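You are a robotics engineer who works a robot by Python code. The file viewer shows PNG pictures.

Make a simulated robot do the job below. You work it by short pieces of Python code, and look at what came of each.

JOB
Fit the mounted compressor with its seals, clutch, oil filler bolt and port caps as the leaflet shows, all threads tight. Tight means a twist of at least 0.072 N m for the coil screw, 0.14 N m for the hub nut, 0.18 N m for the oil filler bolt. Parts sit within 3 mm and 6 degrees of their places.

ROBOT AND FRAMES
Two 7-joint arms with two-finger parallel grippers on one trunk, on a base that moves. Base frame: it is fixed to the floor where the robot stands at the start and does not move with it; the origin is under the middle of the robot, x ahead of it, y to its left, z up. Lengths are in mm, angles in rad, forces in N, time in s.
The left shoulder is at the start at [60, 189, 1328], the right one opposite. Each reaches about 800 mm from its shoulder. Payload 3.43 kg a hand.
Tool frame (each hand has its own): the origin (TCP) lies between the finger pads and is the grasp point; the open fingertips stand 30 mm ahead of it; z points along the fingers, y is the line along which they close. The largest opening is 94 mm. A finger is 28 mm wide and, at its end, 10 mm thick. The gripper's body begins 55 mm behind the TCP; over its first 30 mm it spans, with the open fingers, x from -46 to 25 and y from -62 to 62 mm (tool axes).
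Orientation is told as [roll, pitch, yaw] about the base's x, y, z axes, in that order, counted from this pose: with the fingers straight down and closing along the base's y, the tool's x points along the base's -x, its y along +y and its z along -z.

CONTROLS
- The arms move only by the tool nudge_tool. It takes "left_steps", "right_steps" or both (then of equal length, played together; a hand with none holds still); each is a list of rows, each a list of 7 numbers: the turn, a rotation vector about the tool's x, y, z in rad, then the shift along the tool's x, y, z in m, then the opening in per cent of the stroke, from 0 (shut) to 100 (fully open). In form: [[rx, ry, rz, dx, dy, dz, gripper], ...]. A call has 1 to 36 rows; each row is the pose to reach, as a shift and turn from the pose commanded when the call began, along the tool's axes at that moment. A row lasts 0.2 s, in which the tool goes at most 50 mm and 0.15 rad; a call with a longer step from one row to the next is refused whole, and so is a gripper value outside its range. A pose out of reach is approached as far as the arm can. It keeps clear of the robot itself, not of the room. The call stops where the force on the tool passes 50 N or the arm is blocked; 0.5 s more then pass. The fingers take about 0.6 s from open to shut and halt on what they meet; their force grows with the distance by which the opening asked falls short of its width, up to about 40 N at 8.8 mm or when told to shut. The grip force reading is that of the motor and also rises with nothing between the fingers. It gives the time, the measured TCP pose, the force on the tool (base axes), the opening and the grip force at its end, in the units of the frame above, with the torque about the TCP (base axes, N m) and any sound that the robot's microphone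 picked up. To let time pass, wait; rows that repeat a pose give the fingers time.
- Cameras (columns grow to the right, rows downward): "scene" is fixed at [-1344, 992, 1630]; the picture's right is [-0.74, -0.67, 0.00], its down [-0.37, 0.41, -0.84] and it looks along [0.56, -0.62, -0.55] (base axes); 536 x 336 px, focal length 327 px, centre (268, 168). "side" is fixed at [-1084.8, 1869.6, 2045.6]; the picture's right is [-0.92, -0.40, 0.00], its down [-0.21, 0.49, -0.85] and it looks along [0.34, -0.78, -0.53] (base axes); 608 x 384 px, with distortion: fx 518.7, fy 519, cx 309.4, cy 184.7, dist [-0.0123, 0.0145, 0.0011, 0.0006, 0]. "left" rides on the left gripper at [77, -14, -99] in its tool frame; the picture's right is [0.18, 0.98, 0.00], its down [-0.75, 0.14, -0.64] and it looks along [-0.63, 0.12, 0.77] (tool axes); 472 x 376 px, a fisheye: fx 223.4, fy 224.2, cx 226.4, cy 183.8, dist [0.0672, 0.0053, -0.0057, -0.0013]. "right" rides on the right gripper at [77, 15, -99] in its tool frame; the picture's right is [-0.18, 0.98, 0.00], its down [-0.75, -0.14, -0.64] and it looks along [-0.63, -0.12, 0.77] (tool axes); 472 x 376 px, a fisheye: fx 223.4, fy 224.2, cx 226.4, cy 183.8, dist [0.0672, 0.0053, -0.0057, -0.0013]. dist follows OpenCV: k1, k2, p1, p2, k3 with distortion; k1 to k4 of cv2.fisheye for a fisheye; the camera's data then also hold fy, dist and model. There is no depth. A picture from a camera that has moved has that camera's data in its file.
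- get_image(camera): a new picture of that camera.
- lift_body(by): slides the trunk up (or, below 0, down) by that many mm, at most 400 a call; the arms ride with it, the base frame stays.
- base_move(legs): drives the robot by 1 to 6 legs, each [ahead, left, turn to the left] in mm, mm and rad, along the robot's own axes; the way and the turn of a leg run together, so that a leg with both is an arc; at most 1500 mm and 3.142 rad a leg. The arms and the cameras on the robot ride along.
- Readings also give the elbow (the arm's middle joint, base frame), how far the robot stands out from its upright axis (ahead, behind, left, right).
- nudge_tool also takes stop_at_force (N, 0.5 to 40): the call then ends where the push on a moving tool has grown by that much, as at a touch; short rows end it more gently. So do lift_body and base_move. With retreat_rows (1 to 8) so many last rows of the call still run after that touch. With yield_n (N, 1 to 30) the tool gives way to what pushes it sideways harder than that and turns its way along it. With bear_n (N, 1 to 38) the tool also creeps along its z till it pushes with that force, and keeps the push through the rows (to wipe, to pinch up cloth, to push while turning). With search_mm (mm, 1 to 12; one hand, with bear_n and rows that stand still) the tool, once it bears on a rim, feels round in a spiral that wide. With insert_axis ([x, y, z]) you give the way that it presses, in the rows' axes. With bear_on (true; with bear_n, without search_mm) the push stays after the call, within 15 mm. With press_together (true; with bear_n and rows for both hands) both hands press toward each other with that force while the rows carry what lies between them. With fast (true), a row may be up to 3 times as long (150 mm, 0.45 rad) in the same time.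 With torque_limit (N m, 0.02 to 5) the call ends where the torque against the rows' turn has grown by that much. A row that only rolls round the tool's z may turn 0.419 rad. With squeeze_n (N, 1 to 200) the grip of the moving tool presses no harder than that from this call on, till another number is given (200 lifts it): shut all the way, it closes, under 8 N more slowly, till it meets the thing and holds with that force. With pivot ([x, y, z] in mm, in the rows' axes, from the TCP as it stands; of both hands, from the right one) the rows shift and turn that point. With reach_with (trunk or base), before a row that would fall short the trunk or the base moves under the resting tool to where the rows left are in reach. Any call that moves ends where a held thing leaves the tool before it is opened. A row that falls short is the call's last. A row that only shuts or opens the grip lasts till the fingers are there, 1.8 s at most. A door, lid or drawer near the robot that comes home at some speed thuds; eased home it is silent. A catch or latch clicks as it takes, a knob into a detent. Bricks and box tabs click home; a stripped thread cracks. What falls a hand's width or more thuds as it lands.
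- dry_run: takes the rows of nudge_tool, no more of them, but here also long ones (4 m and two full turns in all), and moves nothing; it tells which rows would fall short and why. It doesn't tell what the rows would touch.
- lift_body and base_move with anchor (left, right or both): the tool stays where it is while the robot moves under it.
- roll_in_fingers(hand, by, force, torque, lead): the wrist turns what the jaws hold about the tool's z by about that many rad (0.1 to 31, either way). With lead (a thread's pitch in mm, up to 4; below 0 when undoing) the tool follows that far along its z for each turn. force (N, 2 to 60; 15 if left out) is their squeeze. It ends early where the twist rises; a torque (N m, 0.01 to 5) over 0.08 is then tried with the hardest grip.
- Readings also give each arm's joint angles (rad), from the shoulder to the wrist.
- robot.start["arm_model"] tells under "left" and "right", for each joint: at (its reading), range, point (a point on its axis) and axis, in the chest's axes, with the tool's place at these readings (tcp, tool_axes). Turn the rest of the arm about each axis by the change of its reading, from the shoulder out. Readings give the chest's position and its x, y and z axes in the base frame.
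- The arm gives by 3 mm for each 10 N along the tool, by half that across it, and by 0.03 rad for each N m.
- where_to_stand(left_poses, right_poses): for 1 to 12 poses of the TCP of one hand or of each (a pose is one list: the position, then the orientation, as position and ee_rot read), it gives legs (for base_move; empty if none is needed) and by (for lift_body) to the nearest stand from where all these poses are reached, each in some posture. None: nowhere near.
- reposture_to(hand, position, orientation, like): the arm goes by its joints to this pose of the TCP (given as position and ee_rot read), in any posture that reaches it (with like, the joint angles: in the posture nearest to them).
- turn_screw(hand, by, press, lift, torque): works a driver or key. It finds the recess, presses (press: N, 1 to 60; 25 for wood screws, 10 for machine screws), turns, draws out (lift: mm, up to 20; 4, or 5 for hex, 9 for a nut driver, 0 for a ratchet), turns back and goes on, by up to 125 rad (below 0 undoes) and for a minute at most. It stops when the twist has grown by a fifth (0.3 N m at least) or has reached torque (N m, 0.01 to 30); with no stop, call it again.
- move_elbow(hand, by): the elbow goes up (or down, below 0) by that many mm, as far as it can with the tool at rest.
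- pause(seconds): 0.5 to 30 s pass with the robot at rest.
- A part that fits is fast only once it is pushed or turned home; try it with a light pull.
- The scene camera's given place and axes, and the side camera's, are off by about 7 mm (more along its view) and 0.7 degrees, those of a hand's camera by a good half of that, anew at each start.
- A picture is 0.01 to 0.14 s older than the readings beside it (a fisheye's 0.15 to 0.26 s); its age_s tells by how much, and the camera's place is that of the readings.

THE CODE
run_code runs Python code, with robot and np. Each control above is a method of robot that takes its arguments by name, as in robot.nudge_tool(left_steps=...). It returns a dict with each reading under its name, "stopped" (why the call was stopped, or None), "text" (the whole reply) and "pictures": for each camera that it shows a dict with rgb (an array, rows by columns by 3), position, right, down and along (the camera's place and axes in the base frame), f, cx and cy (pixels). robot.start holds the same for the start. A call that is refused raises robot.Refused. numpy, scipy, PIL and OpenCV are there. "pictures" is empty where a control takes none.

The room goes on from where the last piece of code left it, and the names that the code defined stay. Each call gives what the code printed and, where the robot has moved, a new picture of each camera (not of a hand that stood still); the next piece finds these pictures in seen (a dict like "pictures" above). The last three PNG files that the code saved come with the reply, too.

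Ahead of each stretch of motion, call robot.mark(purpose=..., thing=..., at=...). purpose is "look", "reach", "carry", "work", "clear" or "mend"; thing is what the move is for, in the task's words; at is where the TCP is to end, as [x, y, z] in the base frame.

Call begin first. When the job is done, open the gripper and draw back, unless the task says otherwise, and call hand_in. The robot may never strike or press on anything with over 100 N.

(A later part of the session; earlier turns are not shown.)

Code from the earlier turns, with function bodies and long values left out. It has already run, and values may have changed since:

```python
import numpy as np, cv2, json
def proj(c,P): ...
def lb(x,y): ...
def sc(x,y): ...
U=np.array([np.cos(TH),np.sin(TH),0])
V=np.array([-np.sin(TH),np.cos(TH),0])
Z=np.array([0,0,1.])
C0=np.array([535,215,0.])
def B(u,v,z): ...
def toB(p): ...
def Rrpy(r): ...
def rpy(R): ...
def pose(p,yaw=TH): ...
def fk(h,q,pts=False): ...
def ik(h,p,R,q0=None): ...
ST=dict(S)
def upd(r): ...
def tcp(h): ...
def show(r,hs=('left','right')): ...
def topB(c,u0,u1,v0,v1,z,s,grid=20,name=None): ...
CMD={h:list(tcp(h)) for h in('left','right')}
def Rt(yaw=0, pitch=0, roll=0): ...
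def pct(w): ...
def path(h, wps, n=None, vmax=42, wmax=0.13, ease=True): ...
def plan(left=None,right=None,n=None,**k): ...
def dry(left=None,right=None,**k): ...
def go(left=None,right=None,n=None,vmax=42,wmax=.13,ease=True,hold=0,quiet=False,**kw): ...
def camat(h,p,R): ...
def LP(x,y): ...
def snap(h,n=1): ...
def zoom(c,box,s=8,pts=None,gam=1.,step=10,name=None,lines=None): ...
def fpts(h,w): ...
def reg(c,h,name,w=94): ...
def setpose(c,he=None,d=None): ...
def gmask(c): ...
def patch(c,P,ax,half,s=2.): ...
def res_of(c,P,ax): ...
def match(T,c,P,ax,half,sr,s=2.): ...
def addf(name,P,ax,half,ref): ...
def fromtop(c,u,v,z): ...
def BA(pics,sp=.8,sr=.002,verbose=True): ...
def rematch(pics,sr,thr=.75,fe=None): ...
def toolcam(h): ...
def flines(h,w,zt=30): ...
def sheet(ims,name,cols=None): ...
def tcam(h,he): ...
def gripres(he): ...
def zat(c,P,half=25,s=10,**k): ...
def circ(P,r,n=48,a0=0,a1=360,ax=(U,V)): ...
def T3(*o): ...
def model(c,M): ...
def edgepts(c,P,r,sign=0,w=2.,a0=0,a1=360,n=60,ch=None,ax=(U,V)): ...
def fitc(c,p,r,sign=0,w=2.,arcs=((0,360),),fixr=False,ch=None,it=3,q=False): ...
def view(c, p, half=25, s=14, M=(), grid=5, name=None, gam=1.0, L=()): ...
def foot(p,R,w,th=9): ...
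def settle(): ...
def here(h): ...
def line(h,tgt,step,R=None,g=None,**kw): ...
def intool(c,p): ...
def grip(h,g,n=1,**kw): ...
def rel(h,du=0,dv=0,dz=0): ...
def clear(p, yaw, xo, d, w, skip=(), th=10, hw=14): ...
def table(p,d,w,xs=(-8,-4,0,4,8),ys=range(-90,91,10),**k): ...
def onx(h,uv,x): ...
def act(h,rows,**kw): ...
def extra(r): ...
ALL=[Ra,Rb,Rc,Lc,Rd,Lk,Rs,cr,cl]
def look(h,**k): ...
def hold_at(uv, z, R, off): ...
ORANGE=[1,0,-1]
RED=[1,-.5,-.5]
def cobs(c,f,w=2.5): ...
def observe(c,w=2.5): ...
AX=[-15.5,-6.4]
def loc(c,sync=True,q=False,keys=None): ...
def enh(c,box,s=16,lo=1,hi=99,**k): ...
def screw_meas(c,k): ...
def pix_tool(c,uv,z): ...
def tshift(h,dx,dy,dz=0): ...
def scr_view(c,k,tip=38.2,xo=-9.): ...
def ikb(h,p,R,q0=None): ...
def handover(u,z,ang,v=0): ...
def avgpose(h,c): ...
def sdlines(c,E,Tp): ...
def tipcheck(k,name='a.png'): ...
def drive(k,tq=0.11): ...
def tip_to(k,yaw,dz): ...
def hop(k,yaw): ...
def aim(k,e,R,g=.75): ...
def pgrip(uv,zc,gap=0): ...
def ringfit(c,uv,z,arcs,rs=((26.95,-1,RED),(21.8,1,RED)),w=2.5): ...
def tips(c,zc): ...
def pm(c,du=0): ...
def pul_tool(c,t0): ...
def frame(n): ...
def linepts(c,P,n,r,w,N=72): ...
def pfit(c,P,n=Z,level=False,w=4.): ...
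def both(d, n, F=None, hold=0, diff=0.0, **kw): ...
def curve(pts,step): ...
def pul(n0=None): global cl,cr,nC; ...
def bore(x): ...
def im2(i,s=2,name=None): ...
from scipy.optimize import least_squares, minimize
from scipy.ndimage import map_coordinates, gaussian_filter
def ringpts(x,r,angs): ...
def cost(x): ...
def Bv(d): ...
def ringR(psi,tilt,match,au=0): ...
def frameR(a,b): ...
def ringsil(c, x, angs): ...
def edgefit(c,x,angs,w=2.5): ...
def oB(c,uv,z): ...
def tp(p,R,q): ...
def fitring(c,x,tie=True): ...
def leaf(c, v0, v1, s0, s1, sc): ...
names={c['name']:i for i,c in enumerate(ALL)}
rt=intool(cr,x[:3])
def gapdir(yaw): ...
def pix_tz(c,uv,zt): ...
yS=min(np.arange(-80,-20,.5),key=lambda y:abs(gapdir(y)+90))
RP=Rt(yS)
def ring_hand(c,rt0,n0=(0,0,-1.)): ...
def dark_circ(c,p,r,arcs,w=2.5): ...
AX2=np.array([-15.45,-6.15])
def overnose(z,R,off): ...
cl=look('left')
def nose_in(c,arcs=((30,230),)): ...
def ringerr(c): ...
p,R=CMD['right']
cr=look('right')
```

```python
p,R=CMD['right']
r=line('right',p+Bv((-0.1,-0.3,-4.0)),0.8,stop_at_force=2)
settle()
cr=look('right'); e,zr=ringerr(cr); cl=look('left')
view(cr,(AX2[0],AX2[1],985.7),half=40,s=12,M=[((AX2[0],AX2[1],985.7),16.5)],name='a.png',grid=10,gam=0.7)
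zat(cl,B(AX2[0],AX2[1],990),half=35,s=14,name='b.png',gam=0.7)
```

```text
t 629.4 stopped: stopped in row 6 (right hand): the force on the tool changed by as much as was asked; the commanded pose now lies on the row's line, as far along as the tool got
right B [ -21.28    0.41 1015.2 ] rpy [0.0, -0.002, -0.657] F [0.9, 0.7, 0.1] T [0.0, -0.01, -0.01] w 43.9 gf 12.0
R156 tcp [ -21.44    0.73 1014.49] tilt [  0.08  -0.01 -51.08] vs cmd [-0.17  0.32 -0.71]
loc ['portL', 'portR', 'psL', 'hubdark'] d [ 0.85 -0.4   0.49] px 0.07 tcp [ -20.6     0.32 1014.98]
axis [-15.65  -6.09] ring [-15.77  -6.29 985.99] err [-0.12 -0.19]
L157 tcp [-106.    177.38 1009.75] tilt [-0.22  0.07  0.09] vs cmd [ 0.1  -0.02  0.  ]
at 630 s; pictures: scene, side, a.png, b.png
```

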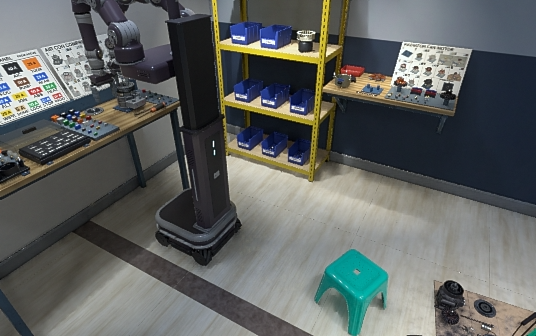

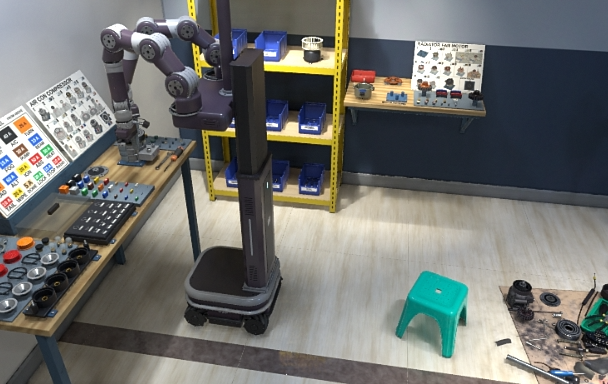

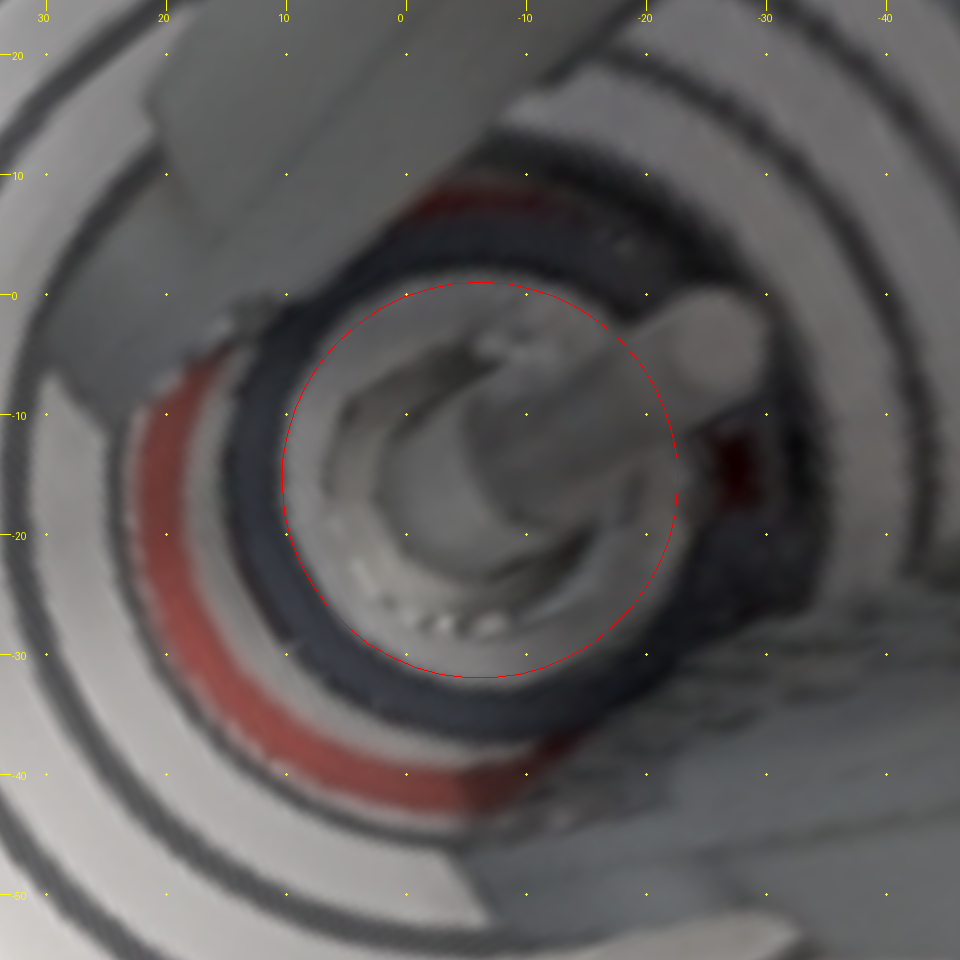

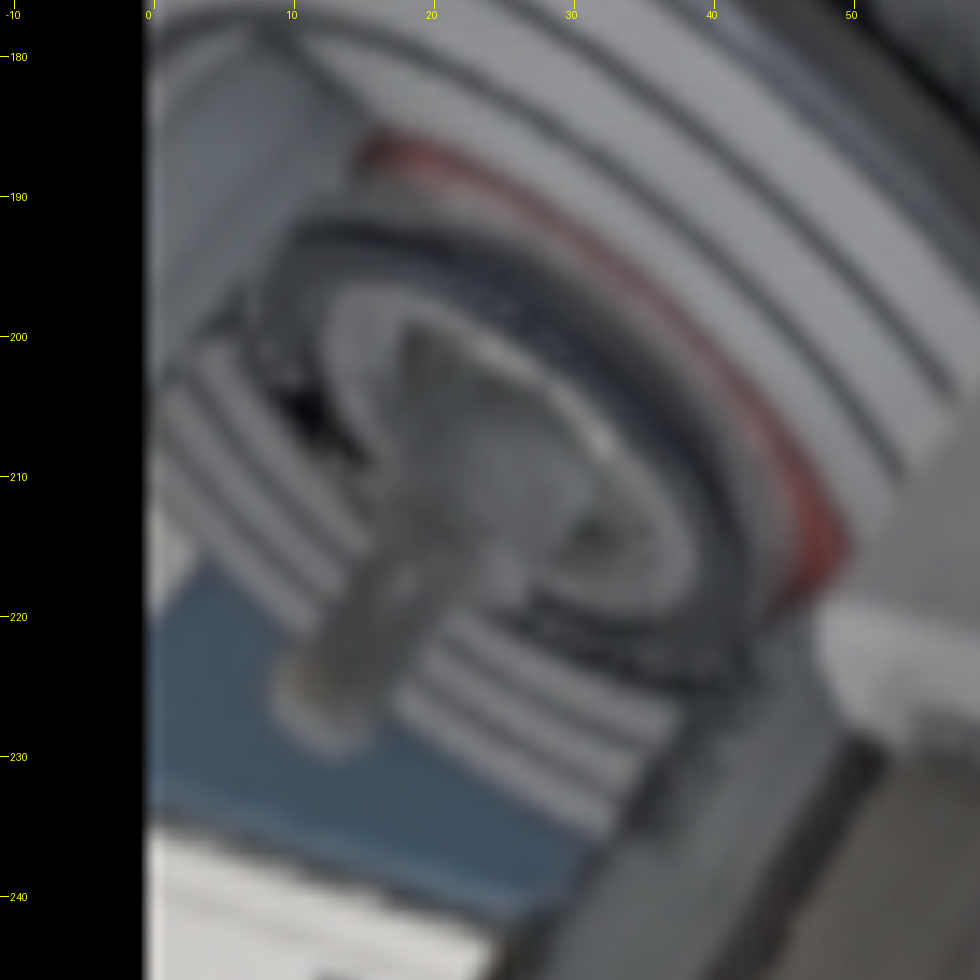

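```python
robot.mark(purpose='clear',thing='snap ring',at=list(CMD['right'][0]))
r=act('right',[[0,0,0,0,0,0,pct(48.5)]]*2)
print([l for l in r['text'].split('\n') if 'sound' in l.lower() or 'click' in l.lower()])
settle()
cr=look('right'); loc(cr); cl=look('left')
view(cr,(AX2[0],AX2[1],983),half=40,s=12,M=[((AX2[0],AX2[1],985.7),16.5),((AX2[0],AX2[1],983),21.9),((AX2[0],AX2[1],981),21.9)],name='a.png',grid=10,gam=0.7)
zat(cl,B(AX2[0],AX2[1],990),half=35,s=14,name='b.png',gam=0.7)
```

```text
t 630.7 stopped: None
right B [ -21.44    0.14 1015.2 ] rpy [-0.002, -0.002, -0.657] F [0.7, 0.0, 1.1] T [0.01, -0.05, 0.0] w 49.8 gf 0.1
[]
R158 tcp [ -21.81    0.42 1014.34] tilt [ -0.03   0.05 -51.08] vs cmd [-0.36  0.28 -0.86]
loc ['portL', 'portR', 'psL', 'hubdark'] d [ 0.93 -0.49  0.47] px 0.07 tcp [ -20.88   -0.07 1014.82]
L159 tcp [-106.11  177.32 1009.66] tilt [-0.22  0.07  0.09] vs cmd [-0.11 -0.06 -0.09]
at 631 s; pictures: scene, right, side, a.png, b.png
```

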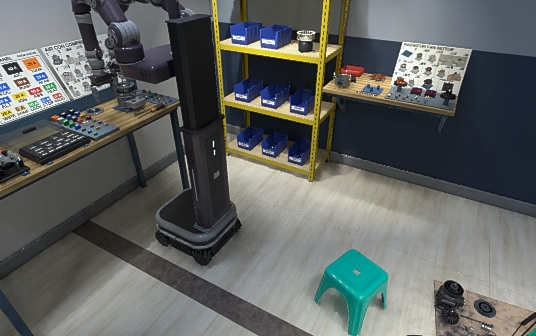

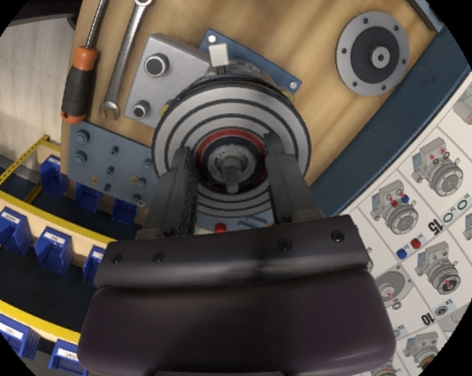

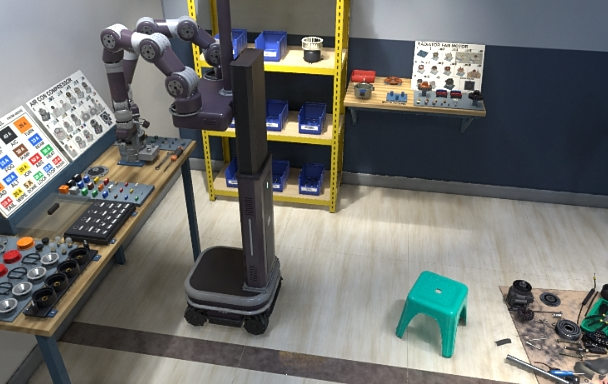

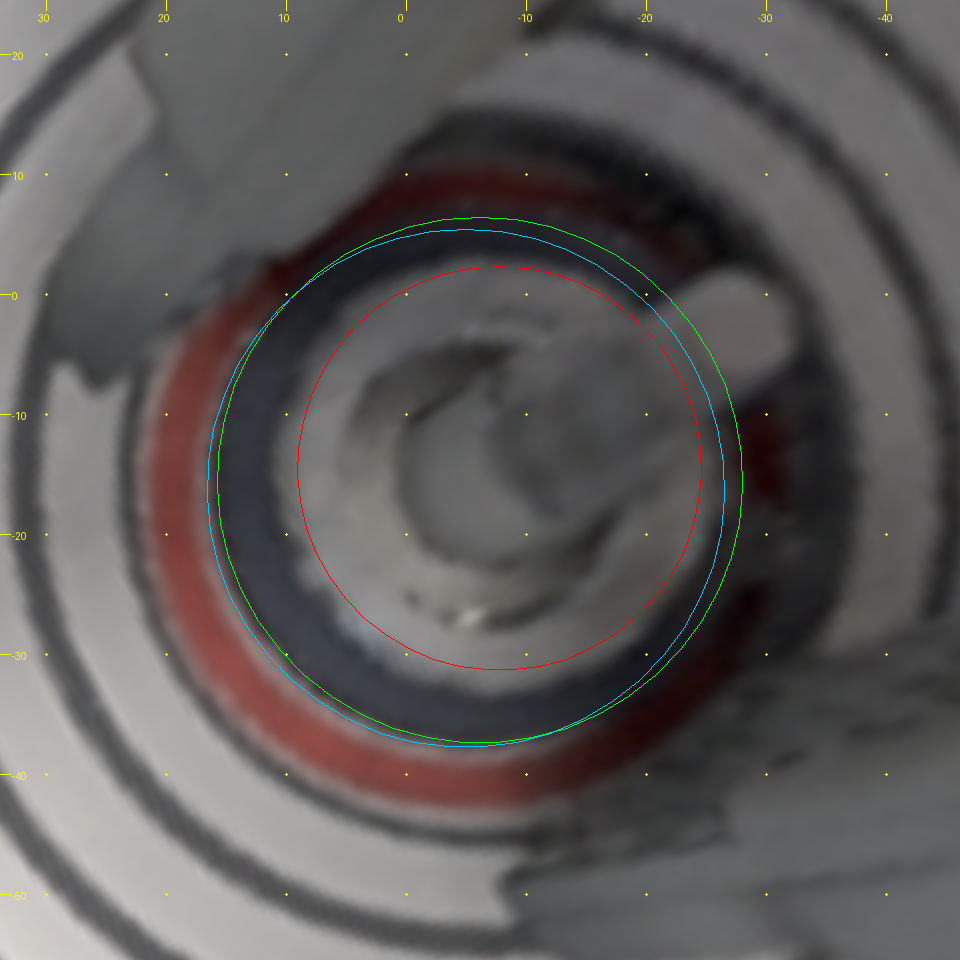

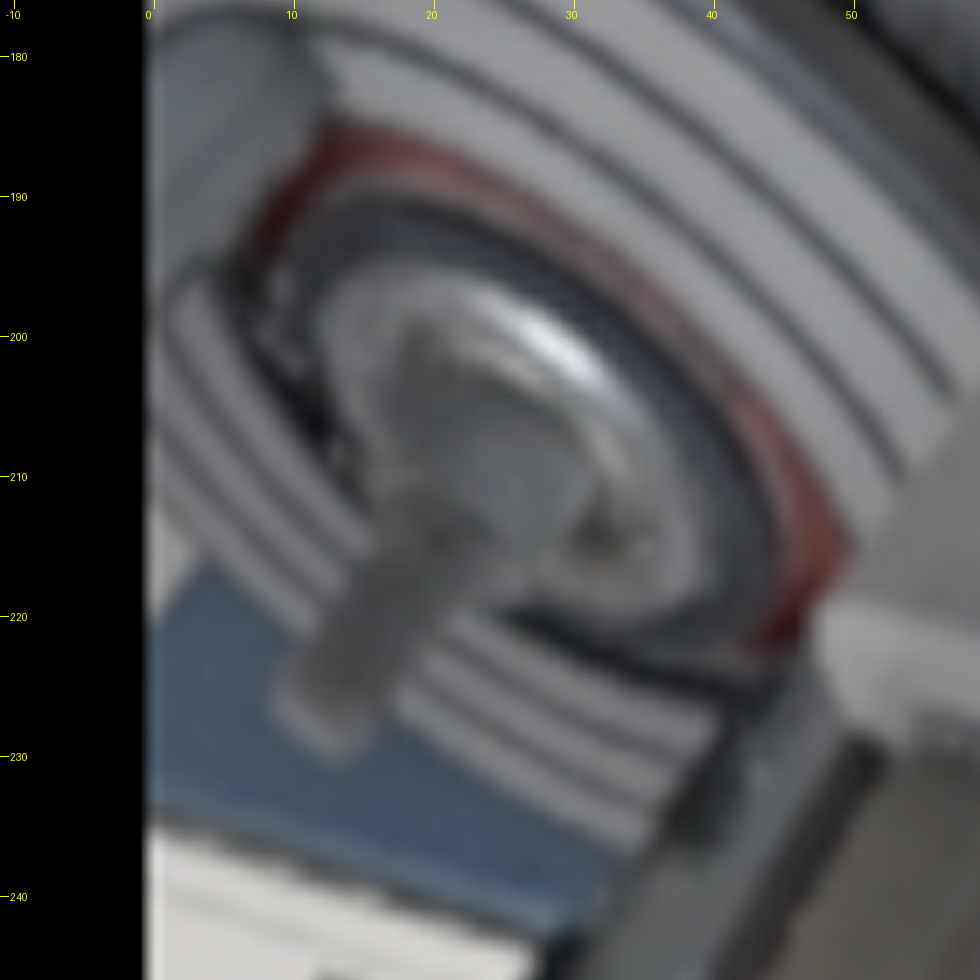

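```python
def edge_r(c,p,r,arcs,sign,w=2.0,ch=None):
    g=gaussian_filter(c['rgb'].astype(float)@(np.array(ch if ch is not None else [1/3,1/3,1/3])),0.4)
    a=np.radians(np.concatenate([np.arange(a0,a1,6.) for a0,a1 in arcs]))
    s=np.linspace(-w,w,81)
    Q=np.stack([p[0]+(r+s[None,:])*np.cos(a)[:,None],p[1]+(r+s[None,:])*np.sin(a)[:,None],np.full((len(a),81),p[2])],-1).reshape(-1,3)
    P=C0*np.array([1,1,0])+Q[:,:1]*U+Q[:,1:2]*V+Q[:,2:]*Z
    uv=np.array(proj(c,P)); v=map_coordinates(g,[uv[:,1],uv[:,0]],order=3).reshape(len(a),81)
    return np.round(r+s[(sign*np.gradient(v,axis=1)).argmax(1)],2)
print(np.round(nose_in(cr,((65,195),)),2))
print('ring outer (z981)',edge_r(cr,(-15.6,-6.1,981),21.9,((70,190),),1,1.3,ch=[1,0,0]))
print('ring inner (z983)',edge_r(cr,(-15.6,-6.1,983),17.8,((70,190),),-1,1.5))
print('red outer (z981)',edge_r(cr,(-15.6,-6.1,981),27.1,((70,190),),-1,1.5,ch=RED))
c=ALL[names['R145']] if False else [c for c in ALL if c['name']=='R151'][0]
print('recess rim',edge_r(c,(-15.5,-6.0,984.7),30.3,((40,220),),1,1.5))
print('far rim',edge_r(c,(-15.5,-6.0,984.7),30.3,((280,330),),1,1.8))
```

```text
[[-15.82  -5.76  38.1    0.11]
 [-15.78  -5.91  48.21   0.05]]
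ring outer (z981) [21.8  21.67 21.9  21.67 21.54 21.44 21.58 21.58 21.51 21.58 21.32 21.38 21.41 21.48 21.58 21.51 21.61 21.61 21.7  21.74]
ring inner (z983) [16.3  16.9  17.28 17.09 16.56 16.64 16.3  16.3  16.71 16.3  16.3  16.6  16.49 16.94 17.16 17.16 17.05 16.3  17.5  17.73]
red outer (z981) [26.84 27.02 26.88 26.76 26.88 26.91 26.91 26.99 27.02 27.1  27.02 27.02 26.95 26.84 26.91 27.1  27.02 26.95 26.95 26.95]
recess rim [30.71 30.71 30.86 30.75 30.71 30.9  30.82 30.86 30.9  30.94 30.82 30.71 30.98 30.86 30.94 30.75 30.79 30.9  31.01 30.9  30.82 30.82 30.86 30.94 30.98 30.86
 30.68 30.52 30.56 30.82]
far rim [30.21 30.62 30.12 30.21 30.21 30.57 30.39 30.39 30.52]
at 631 s; pictures: none, as the robot has not moved
```

```python
p,R=CMD['right']
pc=B(-15.65,-6.05,1018)
robot.mark(purpose='work',thing='snap ring',at=list(B(-15.65,-6.05,1013)))
r=go(right=[(p+Z*3.2,RP,pct(46)),(pc,RP,pct(36))],n=5,hold=1)
settle()
cr=look('right'); loc(cr); print(np.round(nose_in(cr,((75,185),)),2))
```

```text
right meas-target [0.09 1.51 0.  ]
t 633.1 stopped: None
right B [ -15.56   -4.54 1018.  ] rpy [-0.002, -0.001, -0.657] F [1.1, -0.9, 0.1] T [-0.04, 0.05, -0.04] w 37.7 gf 0.0
R160 tcp [ -16.42   -3.53 1017.96] tilt [ -0.01   0.1  -51.07] vs cmd [-0.77  2.52 -0.04]
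loc ['portL', 'portR', 'psL', 'hubdark'] d [ 1.29 -1.37 -0.59] px 0.09 tcp [ -15.13   -4.9  1017.38]
[[-15.75  -5.96  38.25   0.06]
 [-15.72  -6.07  48.26   0.05]]
at 634 s; pictures: scene, right, side
```

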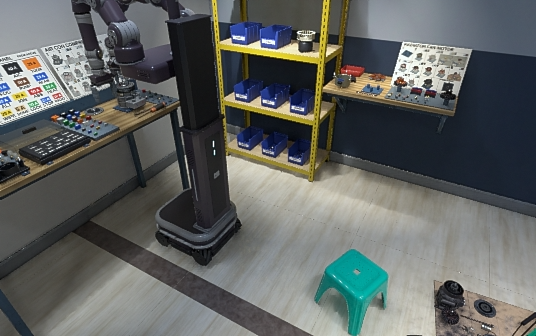

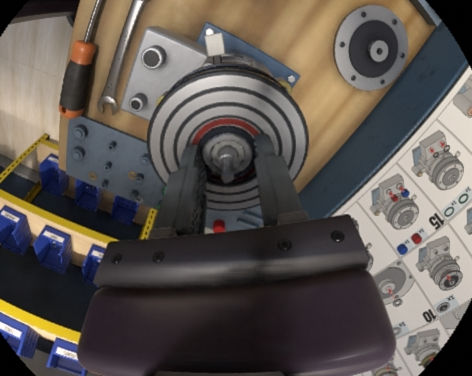

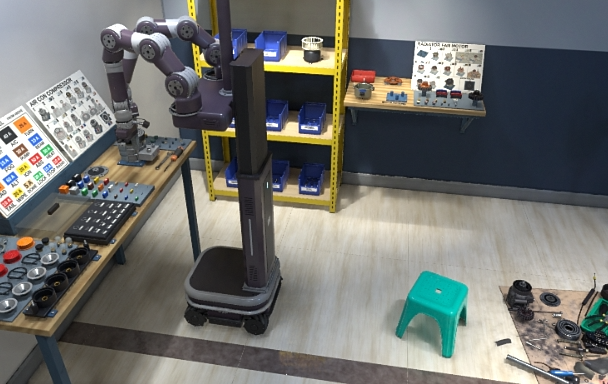

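```python
p,R=CMD['right']
r=go(right=[(p+Bv((-0.5,-1.0,-1.0)),RP,pct(34.2))],n=2,hold=2)
print(ST['right_grip_width'])
p,R=CMD['right']
r=line('right',p+Bv((0,0,-10)),1.0,stop_at_force=15)
print([l for l in r['text'].split('\n') if 'sound' in l.lower() or 'click' in l.lower()])
settle()
cr=look('right',sync=False); loc(cr,sync=False); print(np.round(nose_in(cr,((75,185),)),2)); print(ST['right_mean force'])
cl=look('left')
zat(cl,B(AX2[0],AX2[1],990),half=35,s=14,name='b.png',gam=0.7)
view(cr,(AX2[0],AX2[1],983),half=40,s=12,name='a.png',grid=10,gam=0.7)
```

```text
right meas-target [-0.02  0.97  1.32]
t 634.8 stopped: None
right B [ -15.65   -4.93 1017.7 ] rpy [0.002, -0.001, -0.657] F [-0.1, 0.5, -0.6] T [-0.01, -0.01, -0.03] w 35.0 gf 0.1
35.0
t 637.1 stopped: stopped in row 9 (right hand): the force on the tool changed by as much as was asked; the commanded pose now lies on the row's line, as far along as the tool got
right B [ -15.     -4.78 1015.3 ] rpy [0.0, -0.001, -0.657] F [-1.2, 1.0, 2.5] T [0.02, 0.03, 0.0] w 35.2 gf 0.4
[]
R161 tcp [ -16.81   -6.1  1015.62] tilt [ -0.09   0.15 -51.1 ] vs cmd [-1.8  -1.32  0.32]
loc ['portL', 'portR', 'hubdark', 'sh2'] d [ 1.38  0.13 -0.6 ] px 0.04 tcp [ -15.42   -5.96 1015.01]
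[[-15.6   -6.01  38.34   0.04]
 [-15.48  -6.12  48.4    0.04]]
[-1.79, 1.49, 2.7]
L162 tcp [-106.32  177.64 1009.77] tilt [-0.24  0.06  0.08] vs cmd [-0.2   0.32  0.11]
at 638 s; pictures: scene, right, side, b.png, a.png
```

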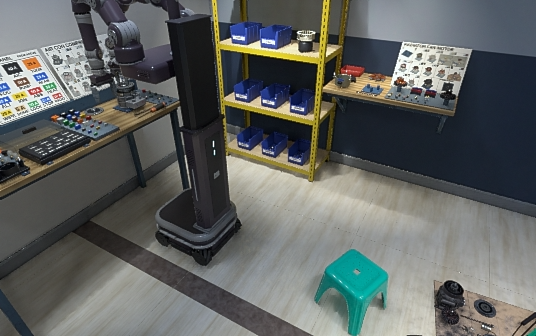

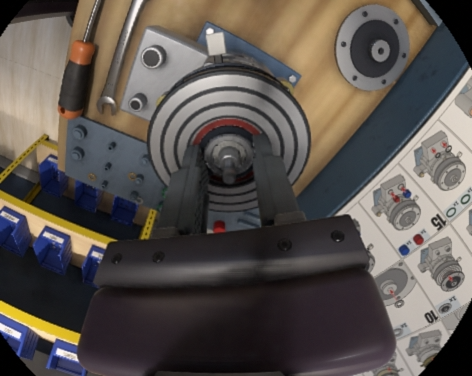

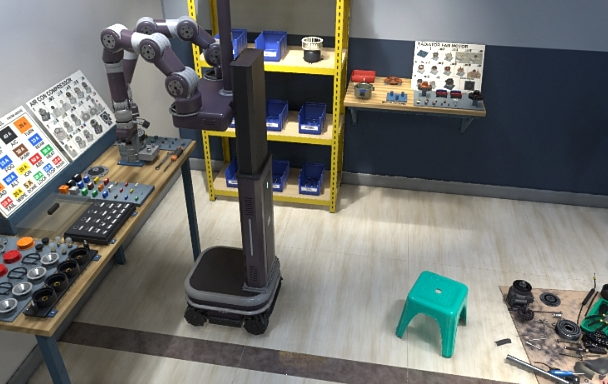

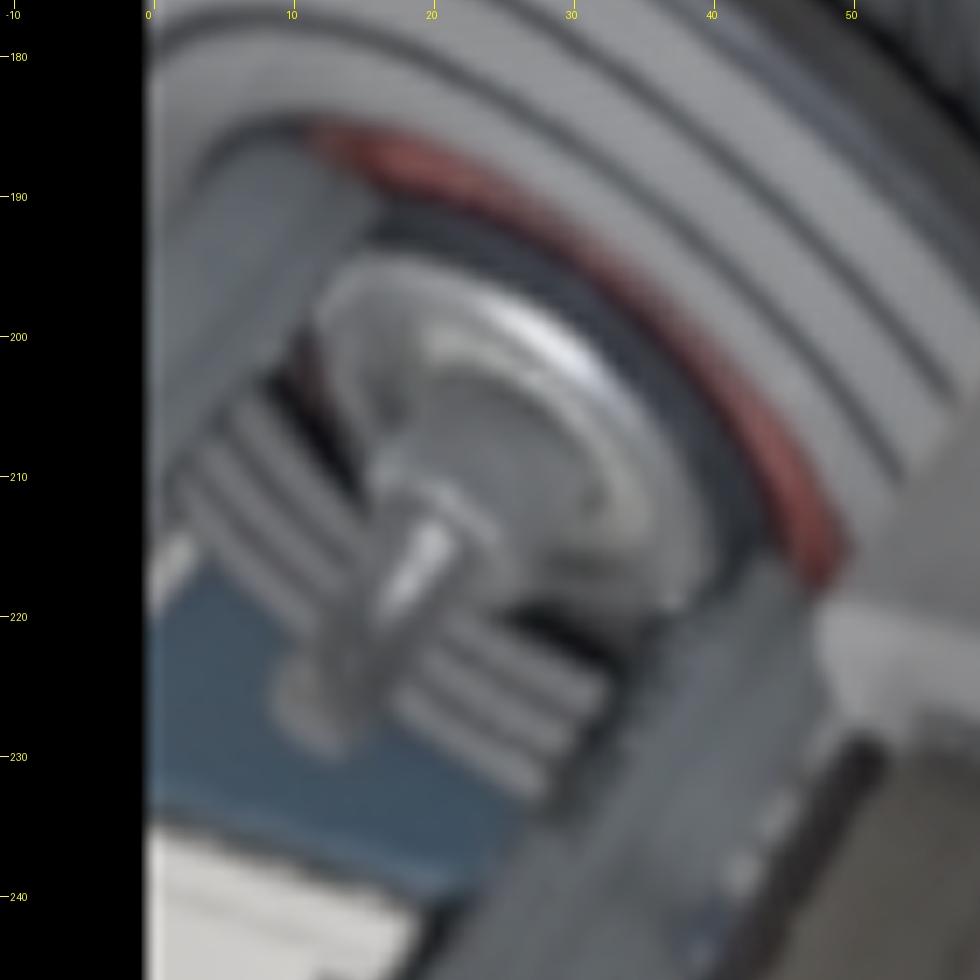

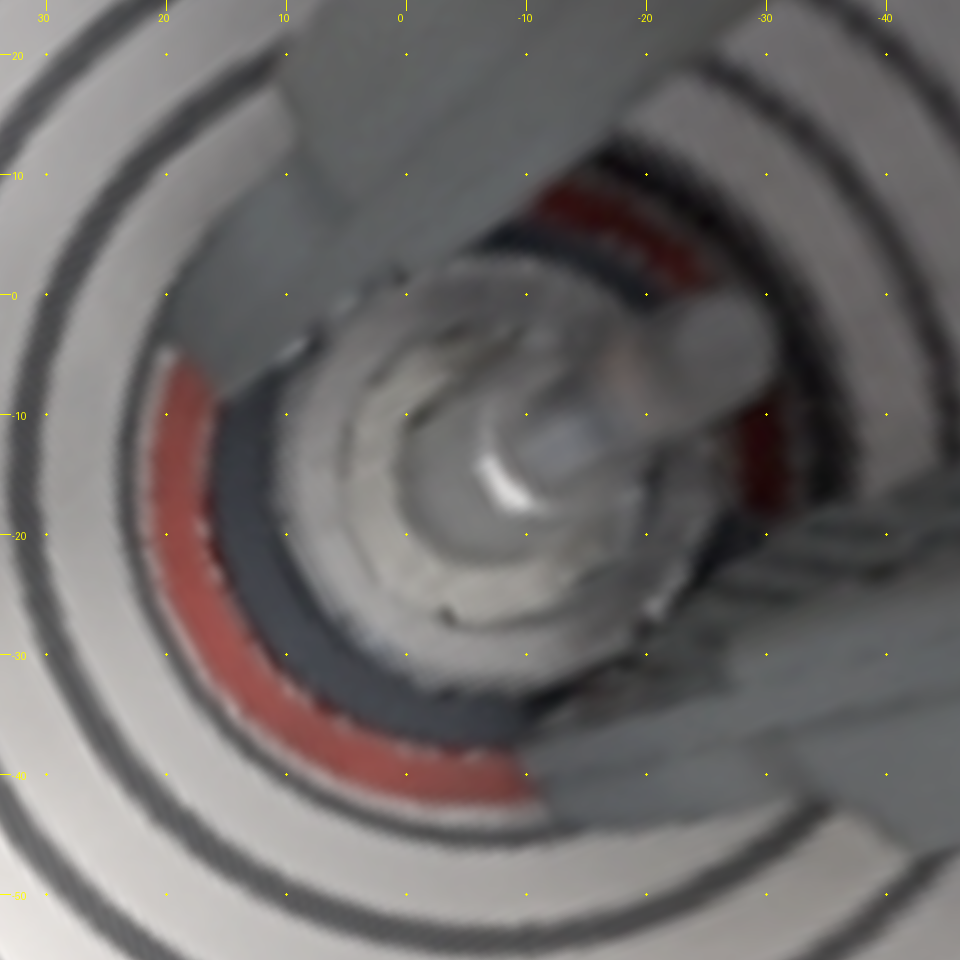

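```python
cb=[c for c in ALL if c['name']=='R158'][0]; cb2=[c for c in ALL if c['name']=='R160'][0]
for c in (cb,cb2,cr):
    a=np.array(nose_in(c,((75,185),)))[:,:2].mean(0)
    g=edge_r(c,(a[0],a[1],981),22.2,((90,170),),1,1.6,ch=[1,0,0]); i=edge_r(c,(a[0],a[1],983),17.5,((90,170),),-1,2.2)
    rd=edge_r(c,(a[0],a[1],981),27.1,((90,170),),-1,1.5,ch=RED)
    print(c['name'],np.round(a,2),'outer',np.median(g),'inner',np.median(i),'red',np.median(rd), 'cam',np.round(toB(c['position'])))
ims=[view(c,(AX2[0],AX2[1],981),half=32,s=8,grid=10,gam=0.7) for c in (cb,cb2,cr)]
l0=[c for c in ALL if c['name']=='L159'][0]; l00=[c for c in ALL if c['name']=='L157'][0]
ims+= [zoom(c,(0,175,64,239),s=8,gam=0.7) for c in (l00,l0,cl)]
sheet(ims,'a.png',cols=3)
```

```text
R158 [-15.77  -5.96] outer 21.32 inner 16.45 red 26.740000000000002 cam [ -64.   75. 1119.]
R160 [-15.74  -6.02] outer 21.46 inner 16.54 red 26.705 cam [ -58.   70. 1122.]
R161 [-15.54  -6.07] outer 22.16 inner 16.73 red 26.895 cam [ -58.   69. 1119.]
at 638 s; pictures: a.png
```

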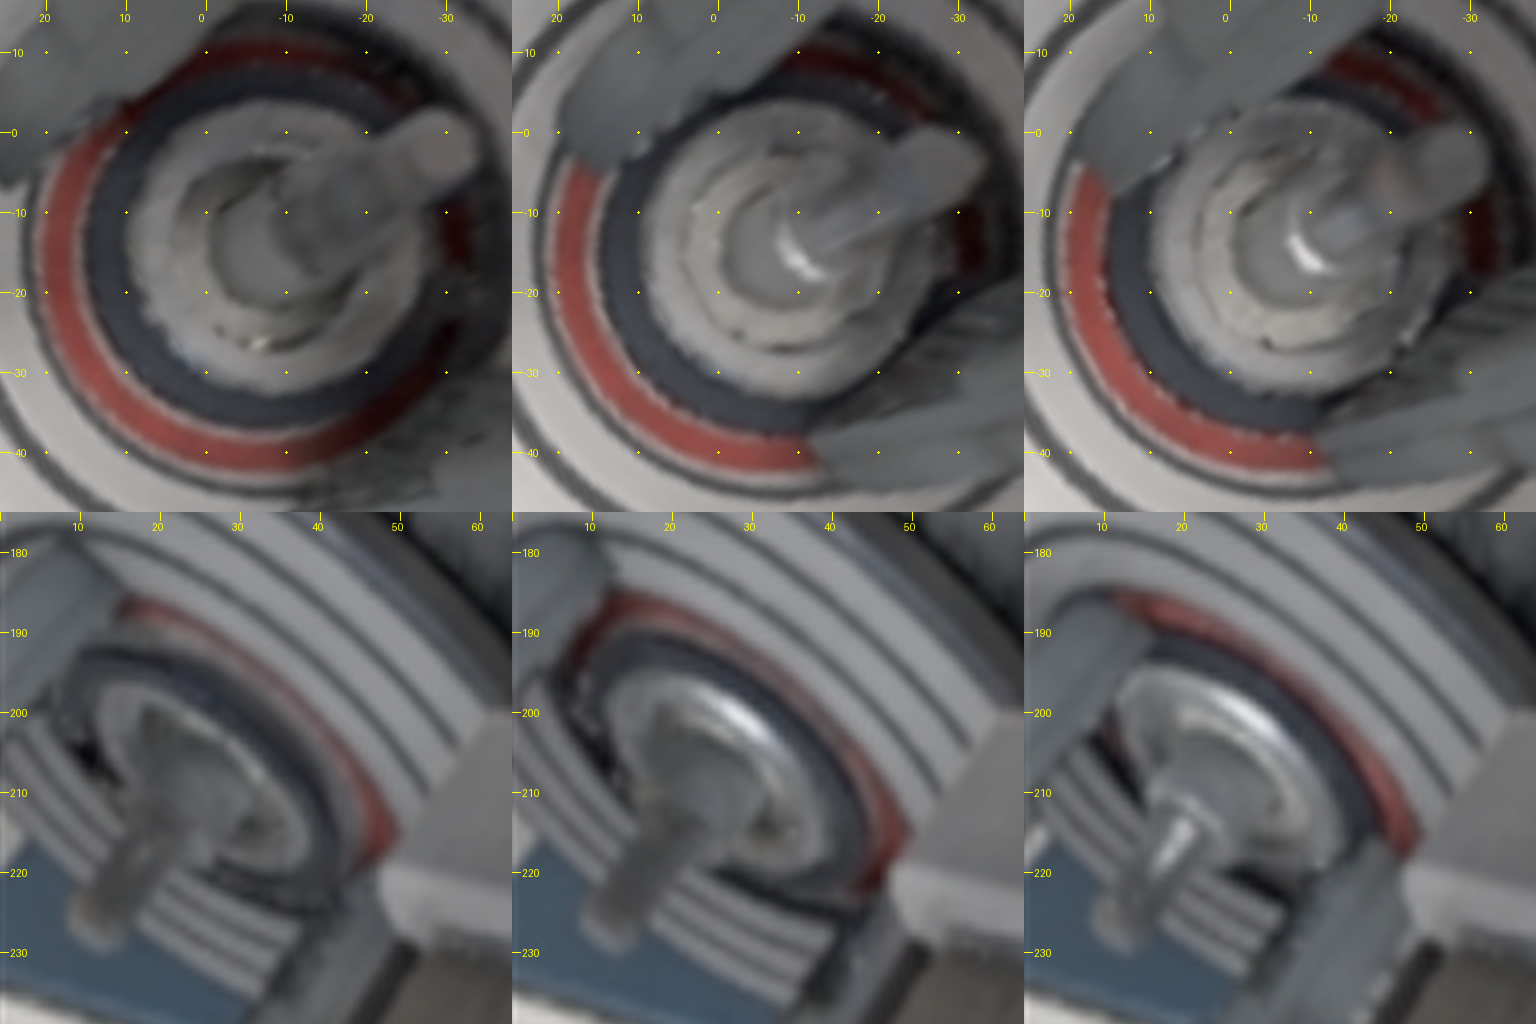

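```python
for c in (l00,l0,cl):
    cam=toB(c['position']); az=np.degrees(np.arctan2(cam[1]+6,cam[0]+15.5))
    arc=((az-30,az+30),)
    g1=dark_circ(c,(-15.5,-6.1,984.7),38.3,((az-60,az+25),),w=4); g2=dark_circ(c,(-15.5,-6.1,984.7),48.3,((az-60,az+25),),w=4)
    # radial offset along az from grooves
    off=np.mean([(g[0]+15.5)*np.cos(np.radians(az))+(g[1]+6.1)*np.sin(np.radians(az))+g[2]-r0 for g,r0 in((g1,38.3),(g2,48.3))])
    o=edge_r(c,(-15.5,-6.1,981),{'L157':14,'L159':19.5}.get(c['name'],21.5)+off,arc,1,3.5,ch=[1,0,0])
    k=(np.hypot(cam[0]+15.5,cam[1]+6)-22)/(cam[2]-982)
    print(c['name'],'az',round(az),'off',round(off,2),'outer',np.round(np.median(o)-off,2),o,'k',round(k,2))
c=[c for c in ALL if c['name']=='R151'][0]
# height of bearing face from red ring in two views
for c in (ALL[names['L142']],ALL[names['R143']]):
    cam=toB(c['position']); az=np.degrees(np.arctan2(cam[1]+6,cam[0]+15.5)); k=(np.hypot(cam[0]+15.5,cam[1]+6)-25)/(cam[2]-982)
    P,n,_=pfit(c,B(-15.5,-6.1,984.7),level=True); P=toB(P)
    o=edge_r(c,(P[0],P[1],P[2]-3.5),22.9,((az-30,az+30),),1,2.5,ch=RED)
    print(c['name'],'red inner at face-3.5',np.median(o),'k',round(k,2))
```

```text
L157 az 134 off -0.24 outer 17.06 [15.94 16.47 16.99 16.56 16.56 16.73 16.91 17.26 17.26 17.26] k 1.78
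L159 az 134 off 0.08 outer 18.76 [19.06 23.08 23.08 23.08 18.36 18.62 18.44 18.71 18.71 18.97] k 1.78
L162 az 134 off -0.15 outer 20.45 [19.78 19.6  19.69 19.78 23.89 20.13 20.56 20.48 24.85 20.83] k 1.79
L142 centre [-17.36  -7.16 984.7 ] tilt(u,v) deg [0. 0.] n [62, 60] mad 0.10 [38.55 48.59]
L142 red inner at face-3.5 21.46 k 1.45
R143 centre [-15.56  -8.34 984.7 ] tilt(u,v) deg [0. 0.] n [51, 48] mad 0.10 [38.09 48.01]
R143 red inner at face-3.5 21.055 k 1.52
at 638 s; pictures: none, as the robot has not moved
```

```python
cr=look('right'); loc(cr)
RQ=Rt(yS,-12)
print('lowest edge check',[round((RQ@np.array([xx,0,30.]))[2],1) for xx in(-13.5,13.5)])
def edgeat(h): return B(-15.6,-6.05,h)-RQ@np.array([-12.8,0,30.])
p,R=CMD['right']
robot.mark(purpose='work',thing='snap ring',at=list(edgeat(983)))
r=go(right=[(p+Z*4,RP,pct(38)),(edgeat(988),RQ,pct(38))],n=6)
settle()
cr=look('right'); loc(cr); print(np.round(nose_in(cr,((85,175),)),2))
print('edge',toB(cr['tp']+cr['tR']@np.array([-12.8,0,30.])),ST['right_grip_width'])
```

```text
R163 tcp [ -16.81   -6.1  1015.62] tilt [ -0.09   0.15 -51.1 ] vs cmd [-1.8  -1.32  0.32]
loc ['portL', 'portR', 'psL', 'hubdark', 'sh2'] d [ 1.43  0.09 -0.66] px 0.09 tcp [ -15.38   -6.01 1014.96]
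lowest edge check [np.float64(-32.2), np.float64(-26.5)]
right meas-target [ 0.63  1.53 -0.51]
t 639.0 stopped: None
right B [ -18.92    0.36 1019.5 ] rpy [0.001, 0.204, -0.659] F [-0.6, 0.4, -0.4] T [0.01, 0.0, -0.03] w 38.0 gf 0.0
R164 tcp [ -21.02   -0.74 1021.04] tilt [ -0.05  11.82 -51.06] vs cmd [-1.46  0.42  1.03]
loc ['portL', 'portR', 'spring', 'hubdark'] d [ 1.2  -0.57 -0.43] px 0.07 tcp [ -19.82   -1.31 1020.61]
[[-15.71  -6.1   38.26   0.04]
 [-15.49  -6.37  48.51   0.07]]
edge [-15.81  -6.31 988.63] 38.0
at 640 s; pictures: scene, right, side
```

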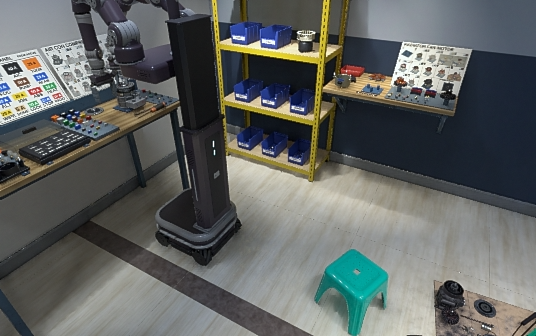

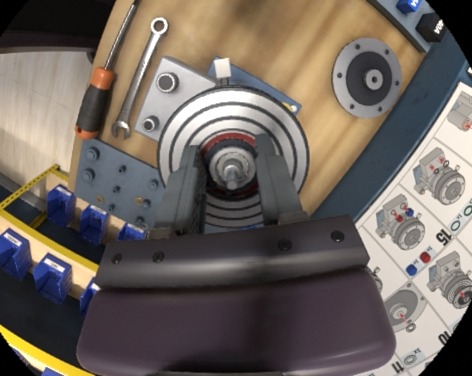

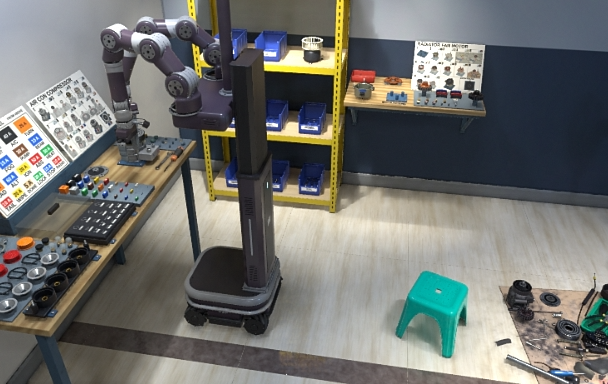

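```python
p,R=CMD['right']; PUP=p.copy()
r=go(right=[(p-Z*10.5,R,pct(38))],n=9,hold=2)
print([l for l in r['text'].split('\n') if 'sound' in l.lower() or 'click' in l.lower()])
cr=look('right',sync=False); loc(cr,sync=False); print(np.round(nose_in(cr,((85,175),)),2))
print('edge',toB(cr['tp']+cr['tR']@np.array([-12.8,0,30.])),ST['right_grip_width'],ST['right_mean force'])
cl=look('left')
ims=[view(cr,(AX2[0],AX2[1],981),half=32,s=8,grid=10,gam=0.7)]+[zoom(c,(0,175,64,239),s=8,gam=0.7) for c in ([c for c in ALL if c['name']=='L162'][0],cl)]
sheet(ims,'a.png',cols=3)
```

```text
right meas-target [-0.44  1.27  6.09]
t 641.8 stopped: None
right B [ -20.25   -0.04 1016.2 ] rpy [-0.011, 0.201, -0.662] F [-3.2, 0.5, 20.3] T [-0.37, 0.24, 0.01] w 38.0 gf 0.3
[]
R165 tcp [ -20.57   -0.41 1016.52] tilt [ -0.61  11.58 -51.23] vs cmd [-0.31 -0.37  0.32]
loc ['portL', 'portR', 'spring', 'hubdark', 'sh1'] d [ 1.09 -0.76  0.13] px 0.10 tcp [ -19.47   -1.17 1016.65]
[[-15.63  -5.93  38.21   0.05]
 [-15.48  -6.13  48.38   0.01]]
edge [-15.62  -6.46 984.69] 38.0 [-2.94, -0.45, 19.77]
L166 tcp [-107.07  177.94 1009.73] tilt [-0.22  0.09  0.16] vs cmd [-0.76  0.3  -0.04]
at 642 s; pictures: scene, right, side, a.png
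```

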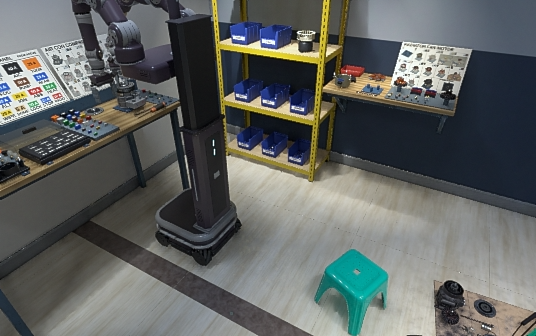

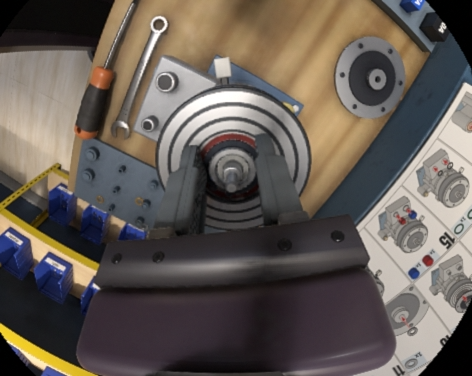

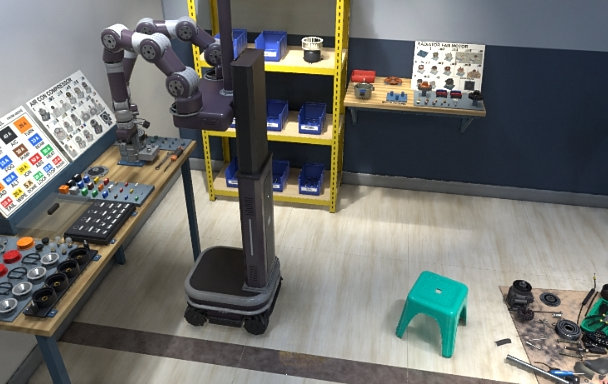

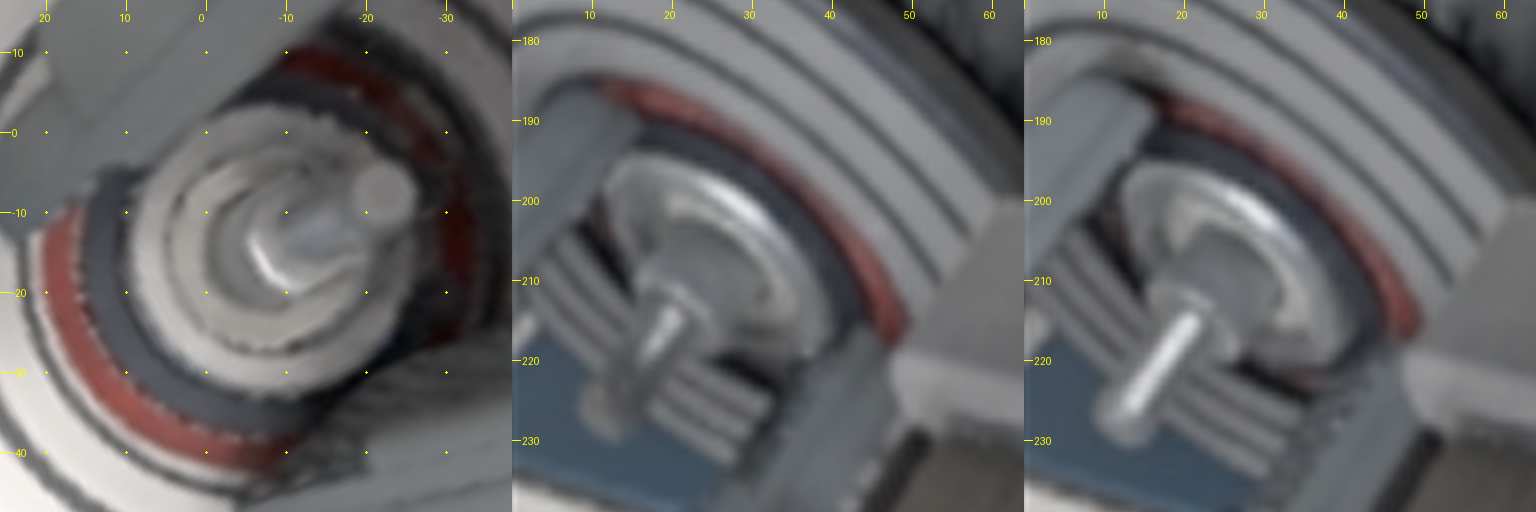

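```python
p,R=CMD['right']
RG=Rt(18)
sh2=np.array([-90.4,-181.4])
def at(uv,z,R,off): return B(uv[0],uv[1],z)-R@np.array([off[0],off[1],0.])
robot.mark(purpose='clear',thing='snap ring',at=list(PUP+Z*32))
r=go(right=[(PUP+Z*32,RQ,pct(38))],n=4,quiet=True)
robot.mark(purpose='reach',thing='shim',at=list(at(sh2,885.3,RG,(-3,0))))
r=go(right=[(B(-60,-100,1045),Rt(-15,-5),pct(30)),(at(sh2,960,RG,(-3,0)),RG,pct(24)),(at(sh2,900,RG,(-3,0)),RG,pct(24))],n=16)
settle()
cr=look('right'); loc(cr)
f=fitc(cr,(sh2[0],sh2[1],855.8),7.5,sign=-1,ch=ORANGE)
view(cr,(sh2[0],sh2[1],855.8),half=22,s=20,name='a.png')
```

```text
right meas-target [-0.89  0.1  -2.3 ]
t 647.0 stopped: None
right B [ -94.15 -182.23  897.7 ] rpy [0.001, 0.0, 0.552] F [0.7, -0.6, 0.2] T [0.01, 0.03, 0.01] w 24.3 gf 0.0
R167 tcp [ -93.31 -185.06  897.89] tilt [ 0.05  0.15 18.32] vs cmd [-0.05 -2.73 -2.11]
loc ['portR', 'psR', 'sh1'] d [-0.25  0.25  0.29] px 0.08 tcp [ -93.56 -184.81  898.18]
circle [ -90.45 -181.45  855.8 ] r 7.04 n 72 mad 0.09
at 648 s; pictures: scene, right, side, a.png
```

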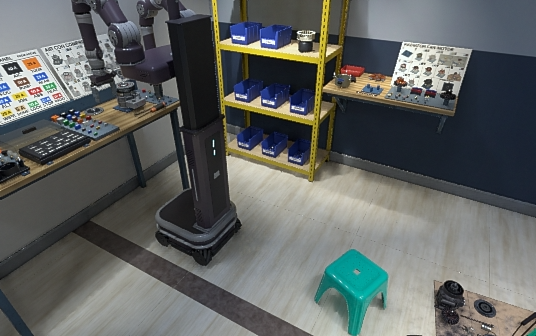

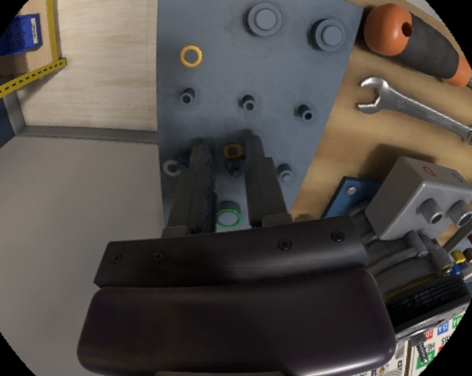

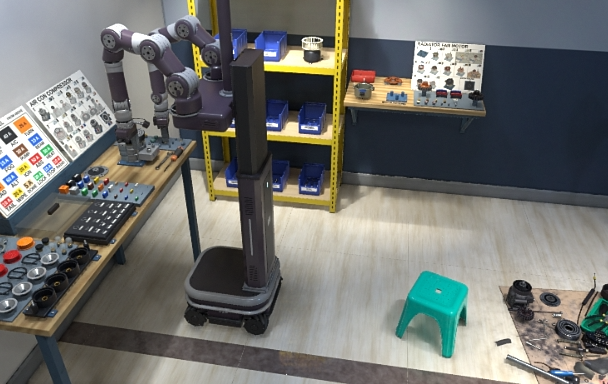

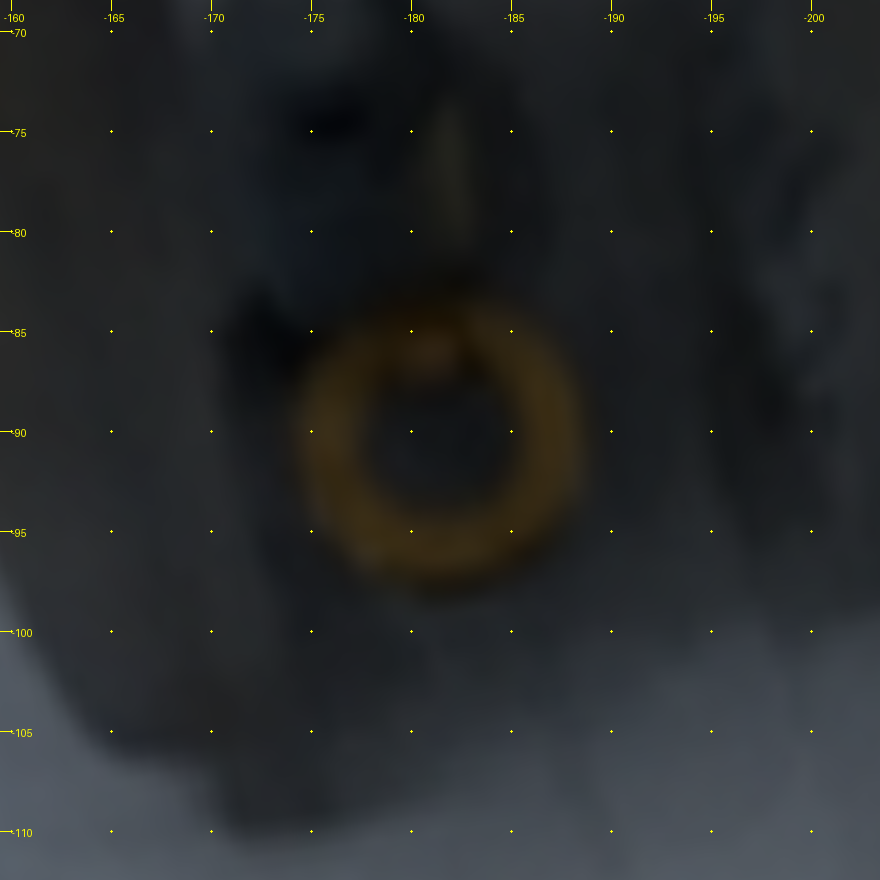

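```python
sh2=np.array([-90.45,-181.45])
t=at(sh2,892,RG,(-3,0))
r=go(right=[(t,RG,pct(22))],n=3,quiet=True)
r=line('right',t-Z*8.5,1.0,stop_at_force=2.5)
settle()
cr=look('right'); loc(cr)
f=fitc(cr,(sh2[0],sh2[1],855.8),7.05,sign=-1,ch=ORANGE); print(f)
print(intool(cr,f[0] if np.ndim(f[0]) else f[:3]), ST['right_mean force'],ST['right_torque'])
```

```text
t 650.8 stopped: stopped in row 9 (right hand): the force on the tool changed by as much as was asked; the commanded pose now lies on the row's line, as far along as the tool got
right B [ -92.65 -181.56  885.6 ] rpy [0.0, 0.002, 0.551] F [-0.2, 0.3, -0.2] T [0.01, -0.05, 0.02] w 21.7 gf 0.1
R168 tcp [ -92.12 -182.08  885.31] tilt [ 0.13  0.11 18.34] vs cmd [ 0.53 -0.53 -0.29]
loc ['portR', 'psR', 'sh1'] d [-0.76 -0.32  0.1 ] px 0.04 tcp [ -92.88 -182.4   885.41]
circle [ -90.5  -181.43  855.8 ] r 7.06 n 72 mad 0.08
(array([ -90.5 , -181.43,  855.8 ]), np.float64(7.055642596727364))
[-2.62  0.11 29.61] [-0.07, -0.13, 0.01] [0.01, -0.03, -0.02]
at 651 s; pictures: scene, right, side
```

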